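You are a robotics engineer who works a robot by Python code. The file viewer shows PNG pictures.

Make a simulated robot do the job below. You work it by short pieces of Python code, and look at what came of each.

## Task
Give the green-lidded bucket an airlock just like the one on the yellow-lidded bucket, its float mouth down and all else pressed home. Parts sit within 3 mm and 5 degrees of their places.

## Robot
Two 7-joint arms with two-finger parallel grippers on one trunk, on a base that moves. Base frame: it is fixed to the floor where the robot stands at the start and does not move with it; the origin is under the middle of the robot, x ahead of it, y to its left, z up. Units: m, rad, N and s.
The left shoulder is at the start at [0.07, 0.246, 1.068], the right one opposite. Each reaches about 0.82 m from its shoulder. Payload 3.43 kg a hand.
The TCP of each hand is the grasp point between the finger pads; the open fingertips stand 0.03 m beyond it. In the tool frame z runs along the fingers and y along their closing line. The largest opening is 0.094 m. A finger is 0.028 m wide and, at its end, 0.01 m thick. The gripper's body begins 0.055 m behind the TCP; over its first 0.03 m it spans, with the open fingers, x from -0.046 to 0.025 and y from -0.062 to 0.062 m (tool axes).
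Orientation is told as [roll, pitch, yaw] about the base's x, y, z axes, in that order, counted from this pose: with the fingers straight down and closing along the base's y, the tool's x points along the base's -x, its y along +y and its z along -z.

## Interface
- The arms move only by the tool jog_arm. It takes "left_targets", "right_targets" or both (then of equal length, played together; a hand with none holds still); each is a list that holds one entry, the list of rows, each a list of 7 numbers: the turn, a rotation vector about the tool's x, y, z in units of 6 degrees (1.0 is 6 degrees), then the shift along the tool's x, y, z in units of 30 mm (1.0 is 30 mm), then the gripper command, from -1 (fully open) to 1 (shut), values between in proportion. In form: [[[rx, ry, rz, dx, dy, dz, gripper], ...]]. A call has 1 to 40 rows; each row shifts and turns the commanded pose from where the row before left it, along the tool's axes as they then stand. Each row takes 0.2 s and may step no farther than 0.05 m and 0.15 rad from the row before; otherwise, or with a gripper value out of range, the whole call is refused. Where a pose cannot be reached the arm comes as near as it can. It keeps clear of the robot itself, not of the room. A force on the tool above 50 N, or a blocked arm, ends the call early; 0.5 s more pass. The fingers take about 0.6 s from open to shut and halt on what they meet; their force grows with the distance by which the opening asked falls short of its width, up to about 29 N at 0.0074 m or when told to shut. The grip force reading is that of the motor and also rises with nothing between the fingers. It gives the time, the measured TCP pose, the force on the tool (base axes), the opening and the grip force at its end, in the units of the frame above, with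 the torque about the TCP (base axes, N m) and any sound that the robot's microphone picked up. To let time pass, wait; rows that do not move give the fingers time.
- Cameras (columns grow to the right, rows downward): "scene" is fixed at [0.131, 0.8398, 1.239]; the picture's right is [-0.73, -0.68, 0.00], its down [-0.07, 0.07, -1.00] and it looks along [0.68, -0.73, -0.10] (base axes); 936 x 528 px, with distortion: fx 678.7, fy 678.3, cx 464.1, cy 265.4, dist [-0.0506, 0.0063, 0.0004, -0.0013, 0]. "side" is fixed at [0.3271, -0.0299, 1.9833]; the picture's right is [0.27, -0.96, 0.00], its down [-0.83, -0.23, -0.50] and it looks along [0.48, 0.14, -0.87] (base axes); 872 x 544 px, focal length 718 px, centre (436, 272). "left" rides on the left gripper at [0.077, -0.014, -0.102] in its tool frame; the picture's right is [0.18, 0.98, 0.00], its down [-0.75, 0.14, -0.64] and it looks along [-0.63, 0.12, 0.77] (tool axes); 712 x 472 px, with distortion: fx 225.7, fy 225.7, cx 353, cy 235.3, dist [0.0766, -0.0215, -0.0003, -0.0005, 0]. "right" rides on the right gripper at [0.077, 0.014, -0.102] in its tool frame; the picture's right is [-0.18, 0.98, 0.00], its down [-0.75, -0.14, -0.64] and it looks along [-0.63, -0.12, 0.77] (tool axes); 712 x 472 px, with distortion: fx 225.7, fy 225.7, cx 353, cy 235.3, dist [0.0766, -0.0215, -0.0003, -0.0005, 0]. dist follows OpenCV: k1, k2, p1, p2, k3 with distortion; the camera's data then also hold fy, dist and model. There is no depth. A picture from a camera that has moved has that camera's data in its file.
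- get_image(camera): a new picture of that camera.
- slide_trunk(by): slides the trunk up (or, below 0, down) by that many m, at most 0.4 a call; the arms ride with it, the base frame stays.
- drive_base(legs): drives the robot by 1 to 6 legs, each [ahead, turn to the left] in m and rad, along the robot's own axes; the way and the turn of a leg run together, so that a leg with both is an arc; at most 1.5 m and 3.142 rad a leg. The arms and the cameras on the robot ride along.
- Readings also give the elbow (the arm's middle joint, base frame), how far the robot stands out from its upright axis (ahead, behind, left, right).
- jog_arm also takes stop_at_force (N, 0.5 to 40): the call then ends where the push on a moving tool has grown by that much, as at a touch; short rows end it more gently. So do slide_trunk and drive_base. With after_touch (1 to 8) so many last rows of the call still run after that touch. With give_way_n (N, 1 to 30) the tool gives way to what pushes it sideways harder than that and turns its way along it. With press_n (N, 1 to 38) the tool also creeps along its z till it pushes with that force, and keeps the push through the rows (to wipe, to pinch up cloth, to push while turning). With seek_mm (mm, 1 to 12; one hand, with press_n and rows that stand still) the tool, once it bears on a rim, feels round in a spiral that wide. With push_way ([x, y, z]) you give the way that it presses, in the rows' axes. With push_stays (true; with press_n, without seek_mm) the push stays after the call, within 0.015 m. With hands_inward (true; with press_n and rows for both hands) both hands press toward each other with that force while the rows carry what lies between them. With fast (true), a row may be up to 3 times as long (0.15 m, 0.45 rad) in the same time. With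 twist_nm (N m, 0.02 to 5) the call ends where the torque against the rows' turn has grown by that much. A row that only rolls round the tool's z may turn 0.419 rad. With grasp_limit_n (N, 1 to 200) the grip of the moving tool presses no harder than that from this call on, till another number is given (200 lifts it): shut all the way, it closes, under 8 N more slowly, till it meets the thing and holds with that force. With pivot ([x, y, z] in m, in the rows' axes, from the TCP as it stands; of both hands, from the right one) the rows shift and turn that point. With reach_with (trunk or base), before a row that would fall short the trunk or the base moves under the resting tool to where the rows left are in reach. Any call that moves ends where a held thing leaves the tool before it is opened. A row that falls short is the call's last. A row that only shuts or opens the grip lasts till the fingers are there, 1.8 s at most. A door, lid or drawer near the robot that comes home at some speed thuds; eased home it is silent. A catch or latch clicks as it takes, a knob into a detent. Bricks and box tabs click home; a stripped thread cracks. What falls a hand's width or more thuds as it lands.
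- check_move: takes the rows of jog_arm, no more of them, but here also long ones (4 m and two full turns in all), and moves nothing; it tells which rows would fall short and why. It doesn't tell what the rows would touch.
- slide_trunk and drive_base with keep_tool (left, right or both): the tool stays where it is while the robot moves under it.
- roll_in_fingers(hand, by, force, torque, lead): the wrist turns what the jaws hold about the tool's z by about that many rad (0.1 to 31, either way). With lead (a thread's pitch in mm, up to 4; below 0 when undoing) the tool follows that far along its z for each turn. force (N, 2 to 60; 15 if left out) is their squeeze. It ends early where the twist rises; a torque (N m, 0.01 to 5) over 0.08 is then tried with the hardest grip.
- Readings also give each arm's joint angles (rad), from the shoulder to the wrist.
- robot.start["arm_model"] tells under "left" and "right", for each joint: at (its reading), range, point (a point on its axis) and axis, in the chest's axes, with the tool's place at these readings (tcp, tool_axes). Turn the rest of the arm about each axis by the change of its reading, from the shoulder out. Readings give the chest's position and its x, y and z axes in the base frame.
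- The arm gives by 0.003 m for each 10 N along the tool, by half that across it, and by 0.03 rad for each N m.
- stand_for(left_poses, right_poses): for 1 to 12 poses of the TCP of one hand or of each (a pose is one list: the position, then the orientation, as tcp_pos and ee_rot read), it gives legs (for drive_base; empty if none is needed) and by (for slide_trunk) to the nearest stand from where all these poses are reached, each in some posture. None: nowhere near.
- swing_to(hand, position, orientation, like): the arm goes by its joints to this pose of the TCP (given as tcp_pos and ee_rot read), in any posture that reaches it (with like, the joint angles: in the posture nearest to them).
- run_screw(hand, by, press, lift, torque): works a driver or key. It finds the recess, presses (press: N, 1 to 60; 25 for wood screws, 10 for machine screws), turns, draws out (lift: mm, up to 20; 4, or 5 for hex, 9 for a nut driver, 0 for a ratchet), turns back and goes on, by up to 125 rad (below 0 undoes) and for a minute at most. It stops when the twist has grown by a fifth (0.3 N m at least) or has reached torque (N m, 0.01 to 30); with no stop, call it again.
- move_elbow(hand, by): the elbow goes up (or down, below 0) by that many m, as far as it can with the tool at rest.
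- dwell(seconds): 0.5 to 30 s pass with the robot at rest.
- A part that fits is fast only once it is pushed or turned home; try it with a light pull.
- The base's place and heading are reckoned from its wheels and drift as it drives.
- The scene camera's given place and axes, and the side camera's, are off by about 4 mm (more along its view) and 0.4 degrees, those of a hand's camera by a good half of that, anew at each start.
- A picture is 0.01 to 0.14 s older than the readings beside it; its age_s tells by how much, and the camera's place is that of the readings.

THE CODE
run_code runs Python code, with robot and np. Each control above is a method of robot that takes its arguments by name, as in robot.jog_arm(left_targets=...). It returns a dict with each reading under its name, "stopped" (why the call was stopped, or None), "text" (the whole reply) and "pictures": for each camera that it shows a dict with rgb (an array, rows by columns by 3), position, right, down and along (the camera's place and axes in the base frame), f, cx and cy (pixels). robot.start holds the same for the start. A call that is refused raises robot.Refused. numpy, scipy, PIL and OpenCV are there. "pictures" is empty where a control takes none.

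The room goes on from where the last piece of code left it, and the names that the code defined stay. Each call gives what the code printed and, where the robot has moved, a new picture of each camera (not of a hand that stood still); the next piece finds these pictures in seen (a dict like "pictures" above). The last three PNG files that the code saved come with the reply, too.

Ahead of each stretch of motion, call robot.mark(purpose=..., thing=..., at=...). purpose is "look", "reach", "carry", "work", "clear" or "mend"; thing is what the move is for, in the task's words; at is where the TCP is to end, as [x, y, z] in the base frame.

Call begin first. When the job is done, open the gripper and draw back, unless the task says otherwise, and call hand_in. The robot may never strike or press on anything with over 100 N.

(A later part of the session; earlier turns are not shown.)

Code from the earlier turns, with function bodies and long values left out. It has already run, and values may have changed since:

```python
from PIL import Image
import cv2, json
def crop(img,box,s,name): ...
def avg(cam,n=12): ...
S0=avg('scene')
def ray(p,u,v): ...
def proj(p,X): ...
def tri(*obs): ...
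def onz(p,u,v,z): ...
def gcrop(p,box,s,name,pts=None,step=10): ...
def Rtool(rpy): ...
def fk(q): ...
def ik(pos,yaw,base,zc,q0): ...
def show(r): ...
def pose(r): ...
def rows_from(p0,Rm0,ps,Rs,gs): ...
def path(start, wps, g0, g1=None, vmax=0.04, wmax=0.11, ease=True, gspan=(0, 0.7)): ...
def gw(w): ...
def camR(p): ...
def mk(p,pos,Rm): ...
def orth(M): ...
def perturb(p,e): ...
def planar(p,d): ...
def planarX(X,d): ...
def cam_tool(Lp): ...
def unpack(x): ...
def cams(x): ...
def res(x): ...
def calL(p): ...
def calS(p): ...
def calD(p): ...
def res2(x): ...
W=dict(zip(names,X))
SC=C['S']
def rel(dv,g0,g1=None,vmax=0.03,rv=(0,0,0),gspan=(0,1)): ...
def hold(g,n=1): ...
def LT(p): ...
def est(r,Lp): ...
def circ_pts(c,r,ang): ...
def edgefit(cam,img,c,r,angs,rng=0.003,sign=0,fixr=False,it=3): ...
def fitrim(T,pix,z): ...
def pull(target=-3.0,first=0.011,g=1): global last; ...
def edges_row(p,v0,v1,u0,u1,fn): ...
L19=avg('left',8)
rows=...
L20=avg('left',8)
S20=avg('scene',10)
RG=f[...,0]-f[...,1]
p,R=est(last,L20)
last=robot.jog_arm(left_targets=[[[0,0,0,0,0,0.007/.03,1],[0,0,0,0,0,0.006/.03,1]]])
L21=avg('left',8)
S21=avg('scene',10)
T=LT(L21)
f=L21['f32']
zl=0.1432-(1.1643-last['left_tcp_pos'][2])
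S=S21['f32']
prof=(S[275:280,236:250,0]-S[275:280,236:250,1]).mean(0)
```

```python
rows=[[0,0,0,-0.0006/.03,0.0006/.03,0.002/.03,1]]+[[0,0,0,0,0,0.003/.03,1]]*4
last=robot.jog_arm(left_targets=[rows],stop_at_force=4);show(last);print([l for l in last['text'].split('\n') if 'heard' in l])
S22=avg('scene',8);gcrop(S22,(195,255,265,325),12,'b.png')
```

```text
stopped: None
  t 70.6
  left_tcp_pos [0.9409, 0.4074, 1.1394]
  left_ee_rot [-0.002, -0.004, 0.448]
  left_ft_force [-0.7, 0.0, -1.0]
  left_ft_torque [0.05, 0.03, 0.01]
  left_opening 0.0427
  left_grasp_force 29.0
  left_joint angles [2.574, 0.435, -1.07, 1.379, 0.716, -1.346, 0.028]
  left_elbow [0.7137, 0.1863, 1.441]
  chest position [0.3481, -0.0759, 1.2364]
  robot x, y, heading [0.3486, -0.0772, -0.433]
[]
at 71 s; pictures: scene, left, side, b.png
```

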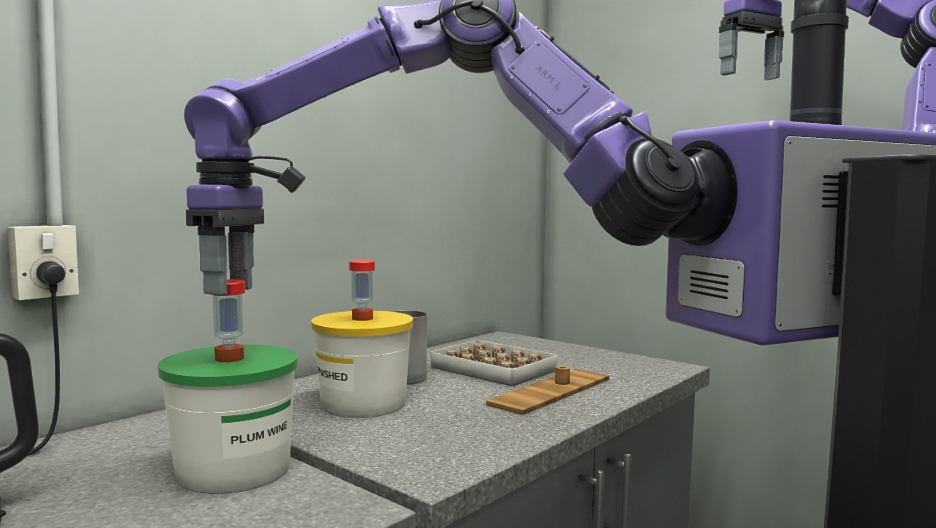

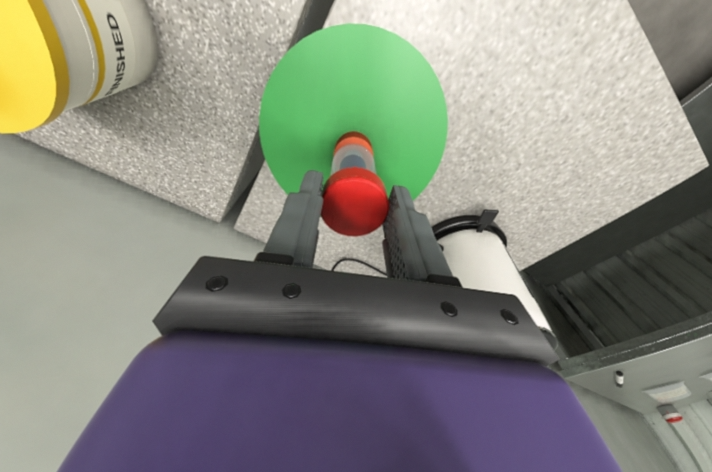

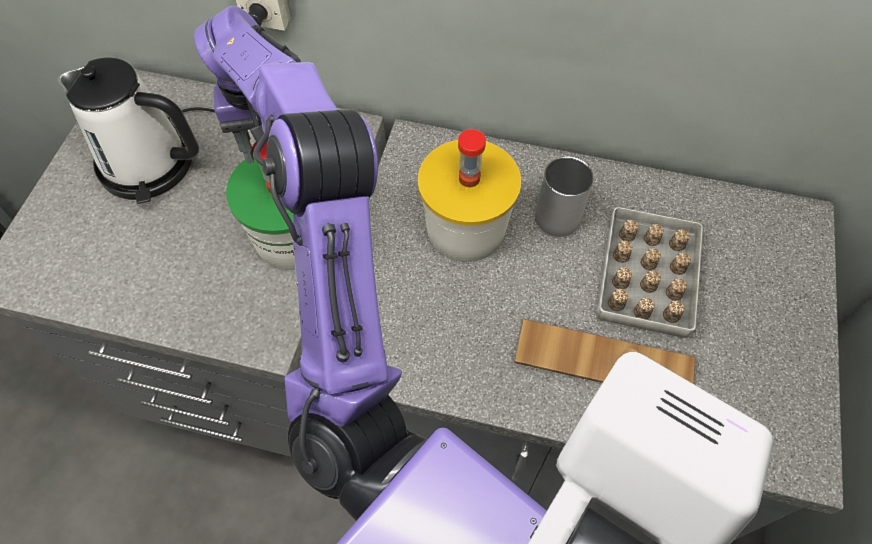

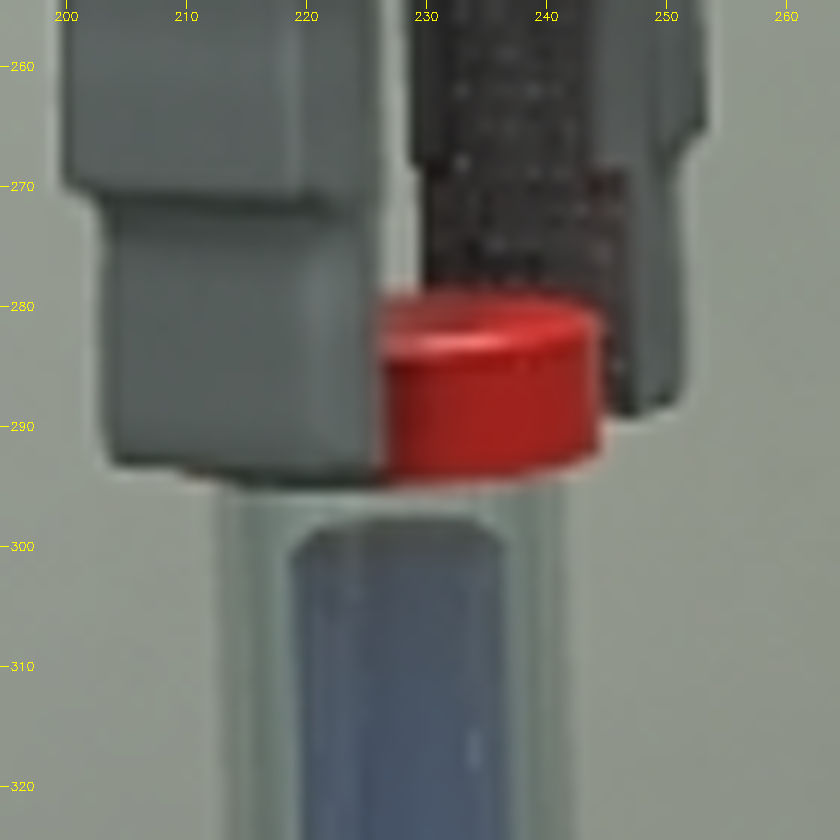

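```python
robot.mark(purpose='work',thing='press the red cap home on the airlock body',at=[0.941,0.407,1.137])
rows=[[0,0,0,-0.0003/.03,0.0003/.03,0,1]]*2+hold(1,6)
last=robot.jog_arm(left_targets=[rows],press_n=25);show(last);print([l for l in last['text'].split('\n') if 'heard' in l])
S23=avg('scene',8);gcrop(S23,(195,265,265,370),9,'b.png')
```

```text
stopped: None
  t 72.4
  left_tcp_pos [0.9416, 0.4055, 1.1361]
  left_ee_rot [0.003, -0.021, 0.447]
  left_ft_force [1.6, 0.9, 23.3]
  left_ft_torque [-0.01, -0.13, -0.01]
  left_opening 0.0427
  left_grasp_force 29.1
  left_joint angles [2.567, 0.443, -1.063, 1.379, 0.71, -1.318, 0.014]
  left_elbow [0.7148, 0.186, 1.4375]
  chest position [0.3464, -0.0789, 1.2371]
  robot x, y, heading [0.3486, -0.0772, -0.433]
['heard: snap']
at 72 s; pictures: scene, right, side, b.png
```

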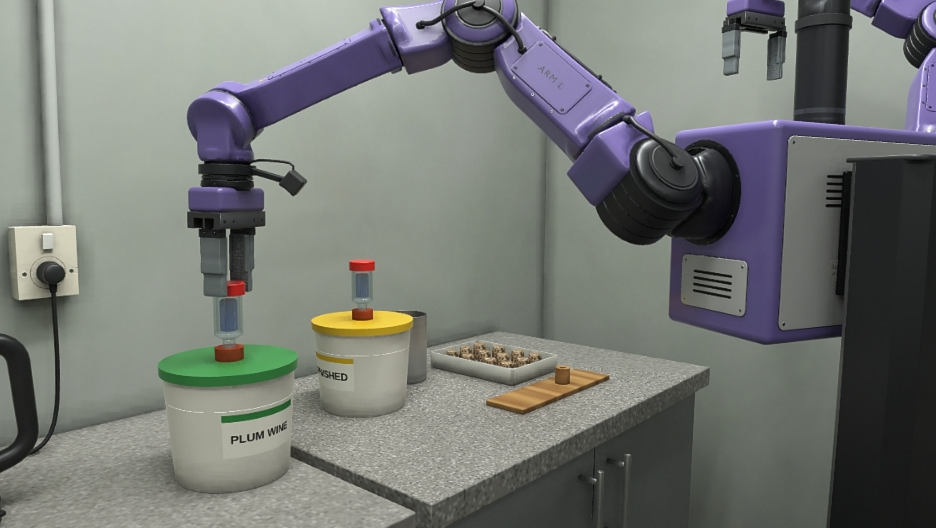

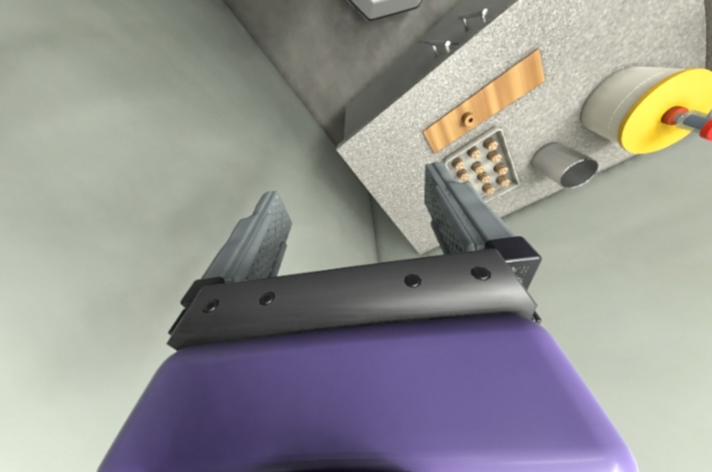

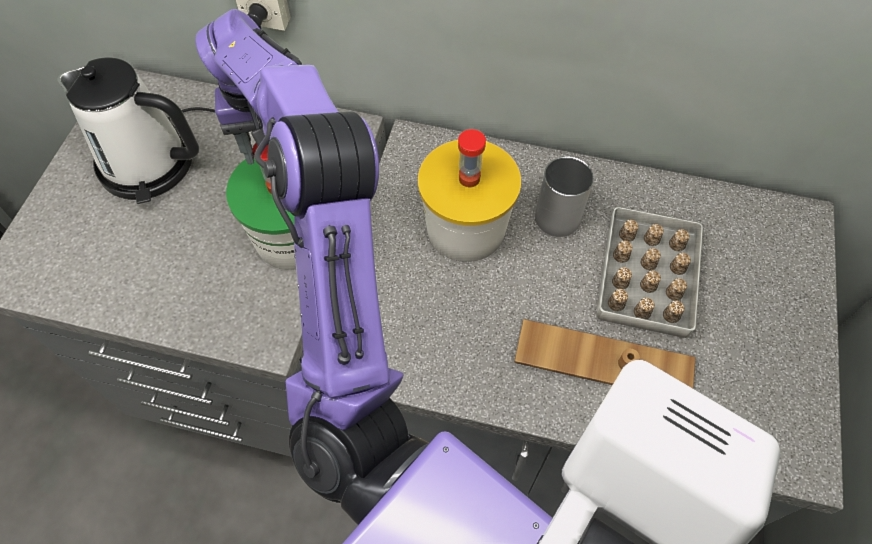

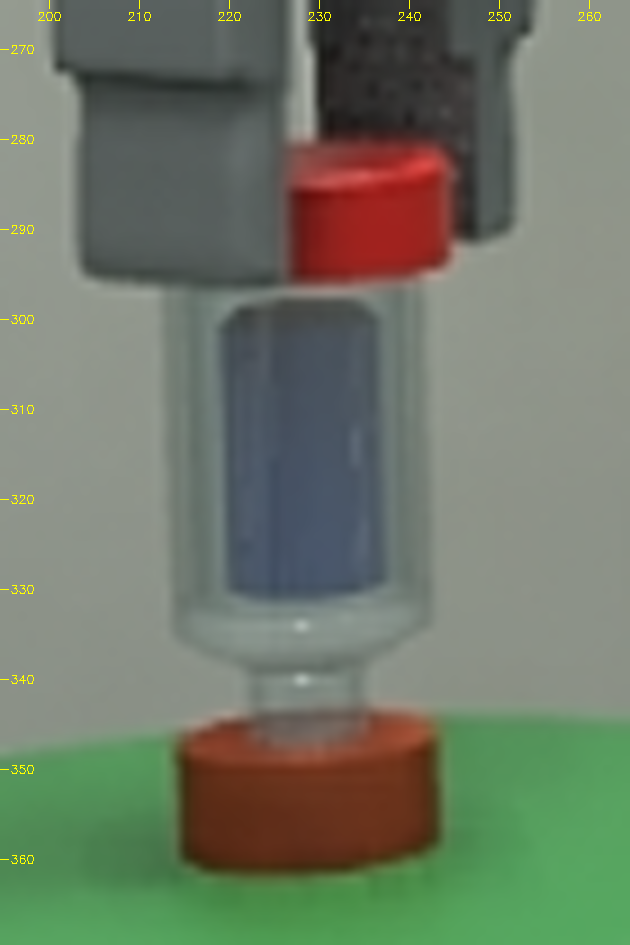

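```python
robot.mark(purpose='work',thing='light pull to check the red cap',at=[0.9416,0.4055,1.137])
ok=pull(target=-2.8,first=0.012);print(ok)
```

```text
0.012 [0.4, -2.6, -1.0] [0.9407, 0.4075, 1.134] [0.001, -0.01, 0.447] None []
0.0128 [1.8, -2.0, -2.9] [0.9406, 0.4075, 1.134] [0.001, -0.01, 0.447] None []
True
at 74 s; pictures: scene, right, side
```

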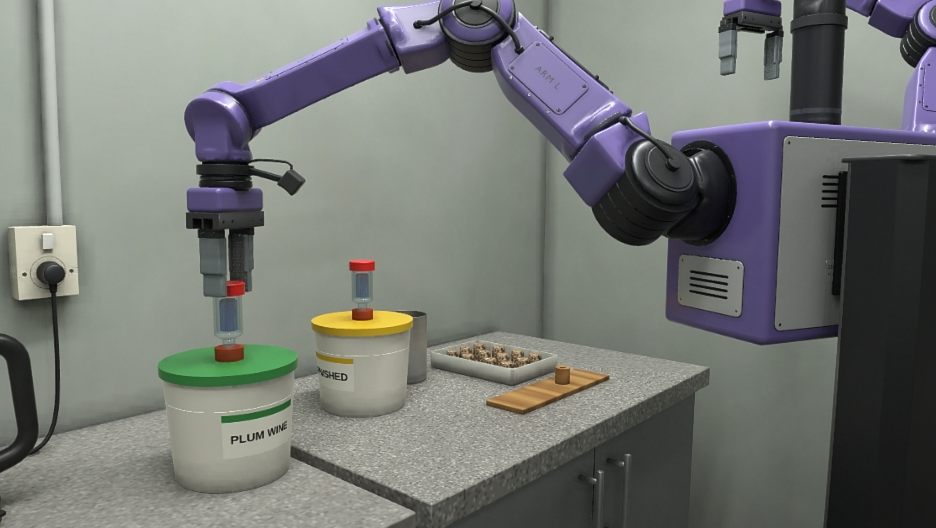

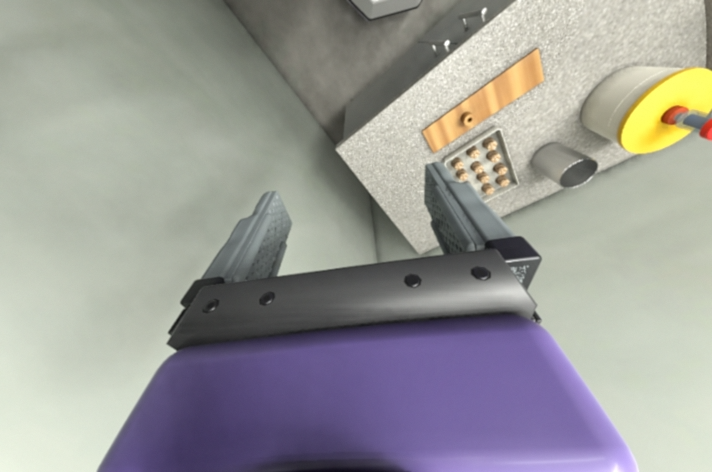

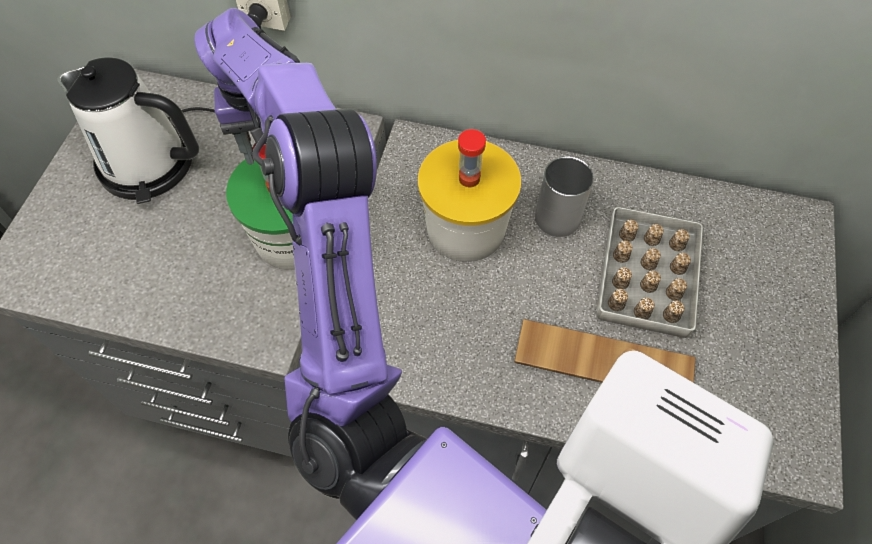

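```python
robot.mark(purpose='clear',thing='finished airlock on the green-lidded bucket',at=[0.86,0.27,1.24])
st=(np.array([0.9407,0.4075,1.1345]),Rtool([0,-0.005,0.447]))
rows=[[0,0,0,0,0,0.001/.03,gw(0.07)]]+hold(gw(0.07))
rows+=path(st,[((0.939,0.405,1.175),(0,0,0.44)),((0.91,0.355,1.225),(0,0,0.35)),((0.86,0.27,1.24),(0,0,0.2))],gw(0.07),-1,vmax=0.035,gspan=(0,0.5))
print(len(rows),robot.check_move(left_targets=[rows])['text'])
last=robot.jog_arm(left_targets=[rows]);show(last);print([l for l in last['text'].split('\n') if 'heard' in l])
SF=avg('scene',12);DF=avg('side',8)
# both airlocks at the same metric scale
def rectify(S,c):
    c=np.array(c);v=c-SC['position'];v[2]=0;v/=np.linalg.norm(v);rt=np.array([v[1],-v[0],0])
    xs=np.arange(-0.04,0.04,0.00015);zs=np.arange(1.135,1.005,-0.00015)
    Xg=c[None,None]*[1,1,0]+xs[None,:,None]*rt+zs[:,None,None]*np.array([0,0,1.])
    uv=proj(SC,Xg.reshape(-1,3)).reshape(len(zs),len(xs),2).astype(np.float32)
    return cv2.remap(S['rgb'],uv[...,0],uv[...,1],cv2.INTER_CUBIC)
im=np.hstack([rectify(SF,W['hole']),rectify(SF,W['mcap'])]);im=np.ascontiguousarray(im)
for z in np.arange(1.01,1.135,0.01):
    y=int((1.135-z)/0.00015)
    for x0 in (0,500,1040): cv2.line(im,(x0,y),(x0+60,y),(255,255,0),1)
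Image.fromarray(im).save('a.png')
gcrop(DF,(210,110,540,280),4,'b.png')
df=np.abs(SF['f32']/SF['f32'].mean()-S0['f32']/S0['f32'].mean()).mean(2);Image.fromarray(np.clip(df*400,0,255).astype(np.uint8)).save('c.png')
```

```text
11 every row is in reach
stopped: None
  t 76.5
  left_tcp_pos [0.8581, 0.2695, 1.2412]
  left_ee_rot [0.003, 0.003, 0.207]
  left_ft_force [0.0, -0.3, -0.3]
  left_ft_torque [0.0, -0.02, 0.01]
  left_opening 0.0914
  left_grasp_force 0.1
  left_joint angles [2.749, -0.166, -1.134, 1.862, 0.885, -1.529, -0.136]
  left_elbow [0.618, 0.0456, 1.5007]
  chest position [0.3481, -0.0764, 1.2359]
  robot x, y, heading [0.3486, -0.0772, -0.433]
[]
at 77 s; pictures: scene, left, side, a.png, b.png, c.png
```

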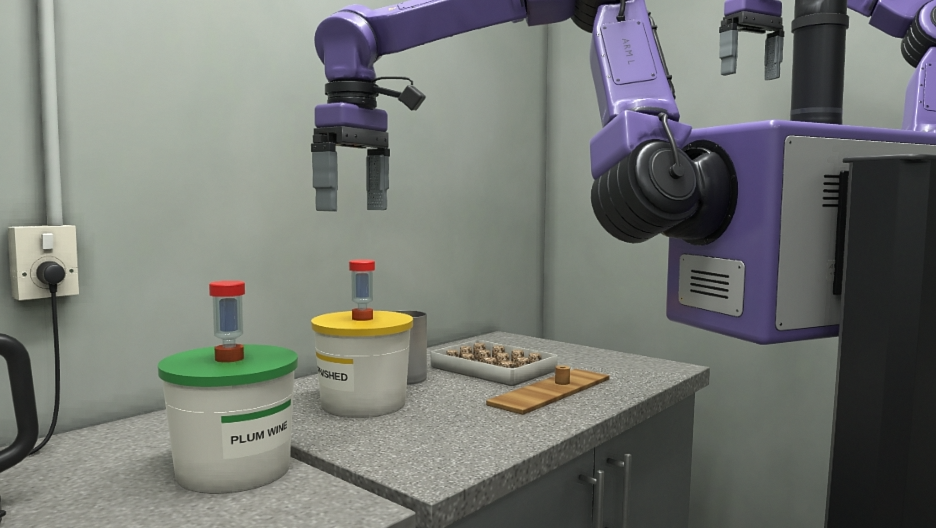

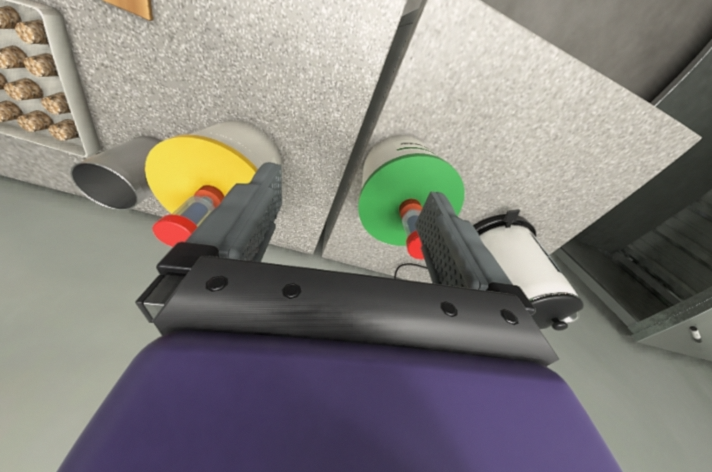

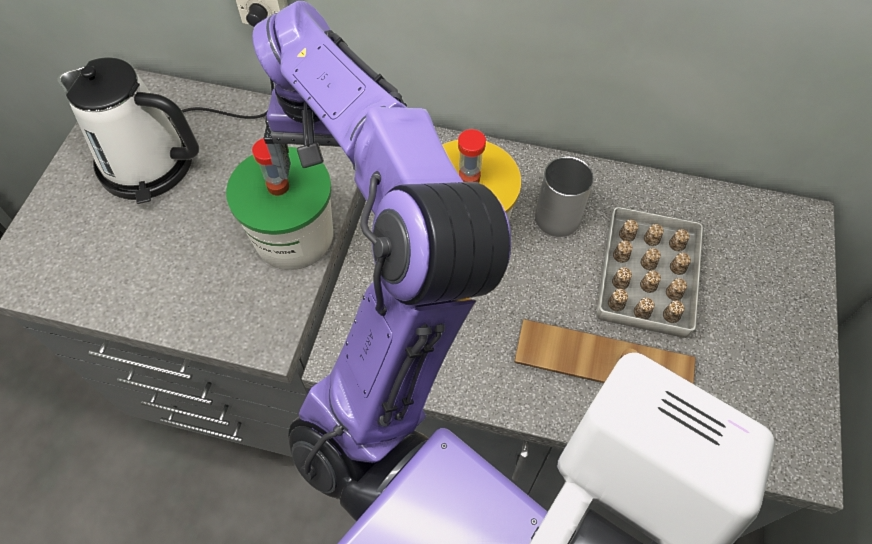

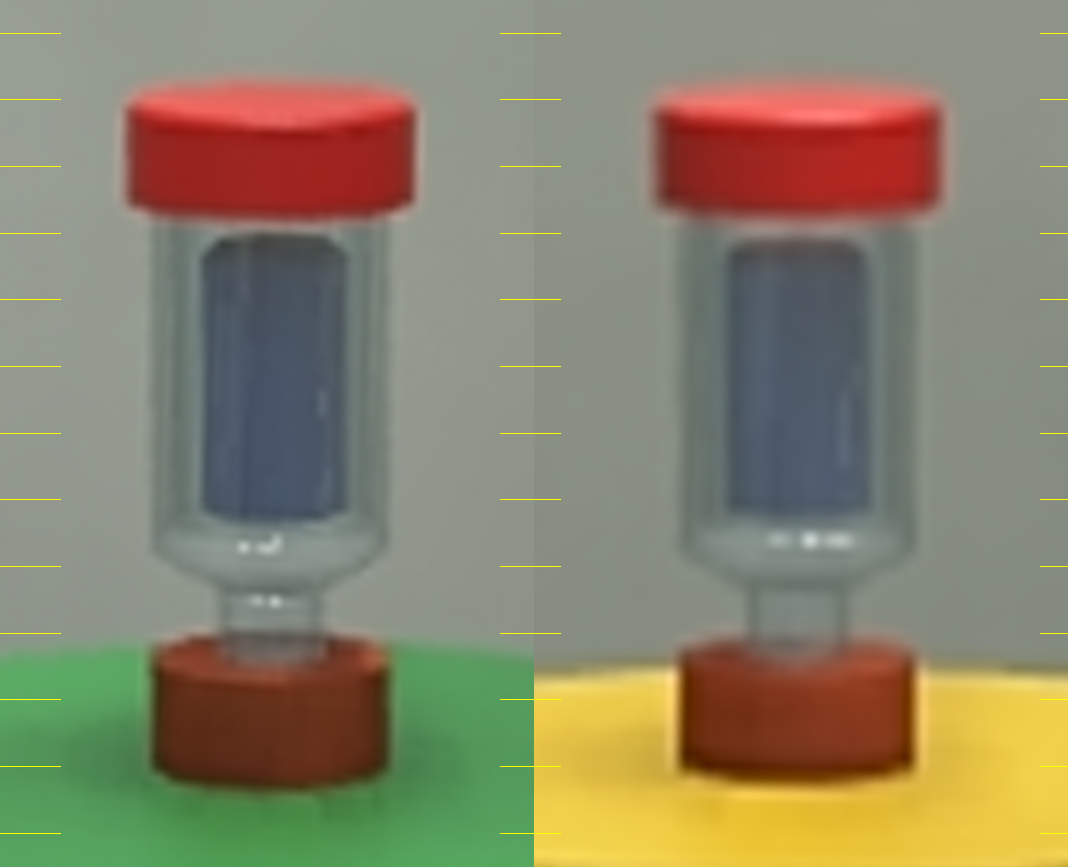

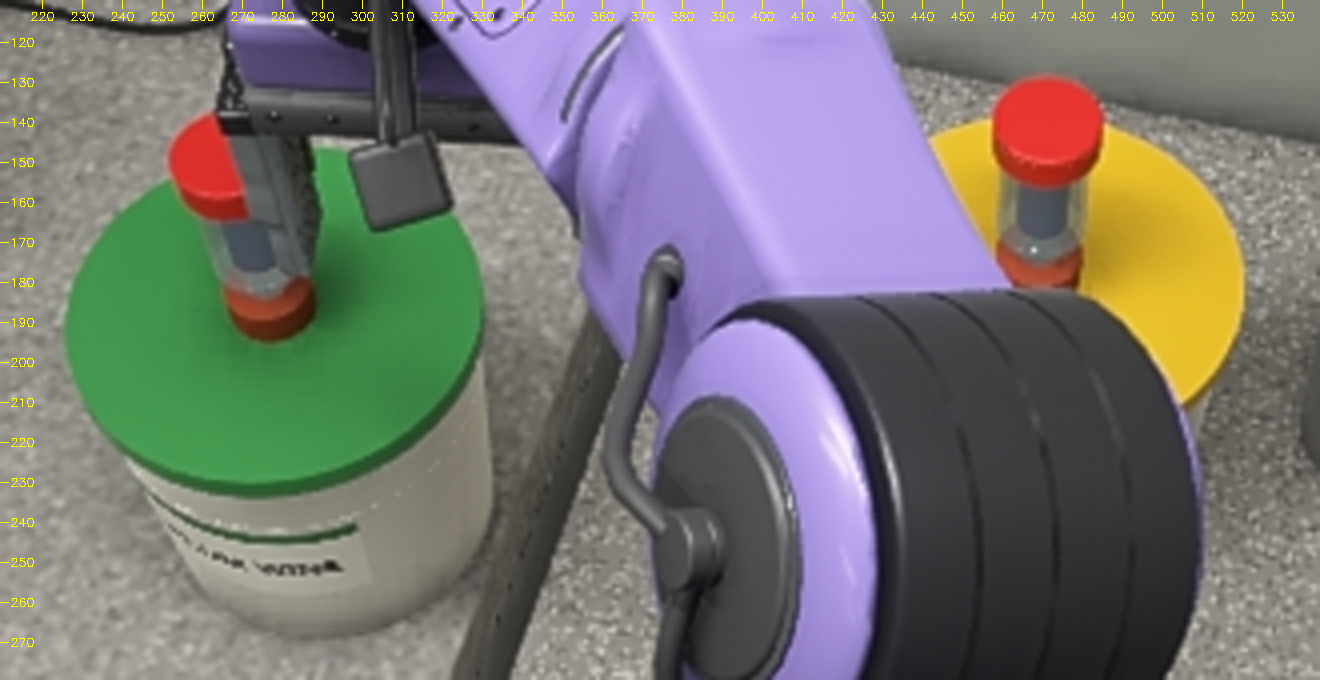

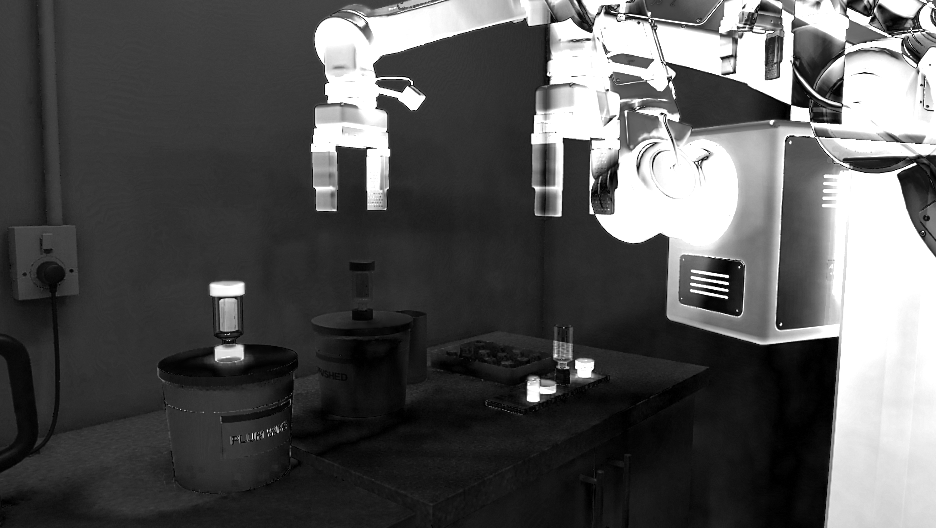

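Request:
hand_in()

```text
Handed in.
```

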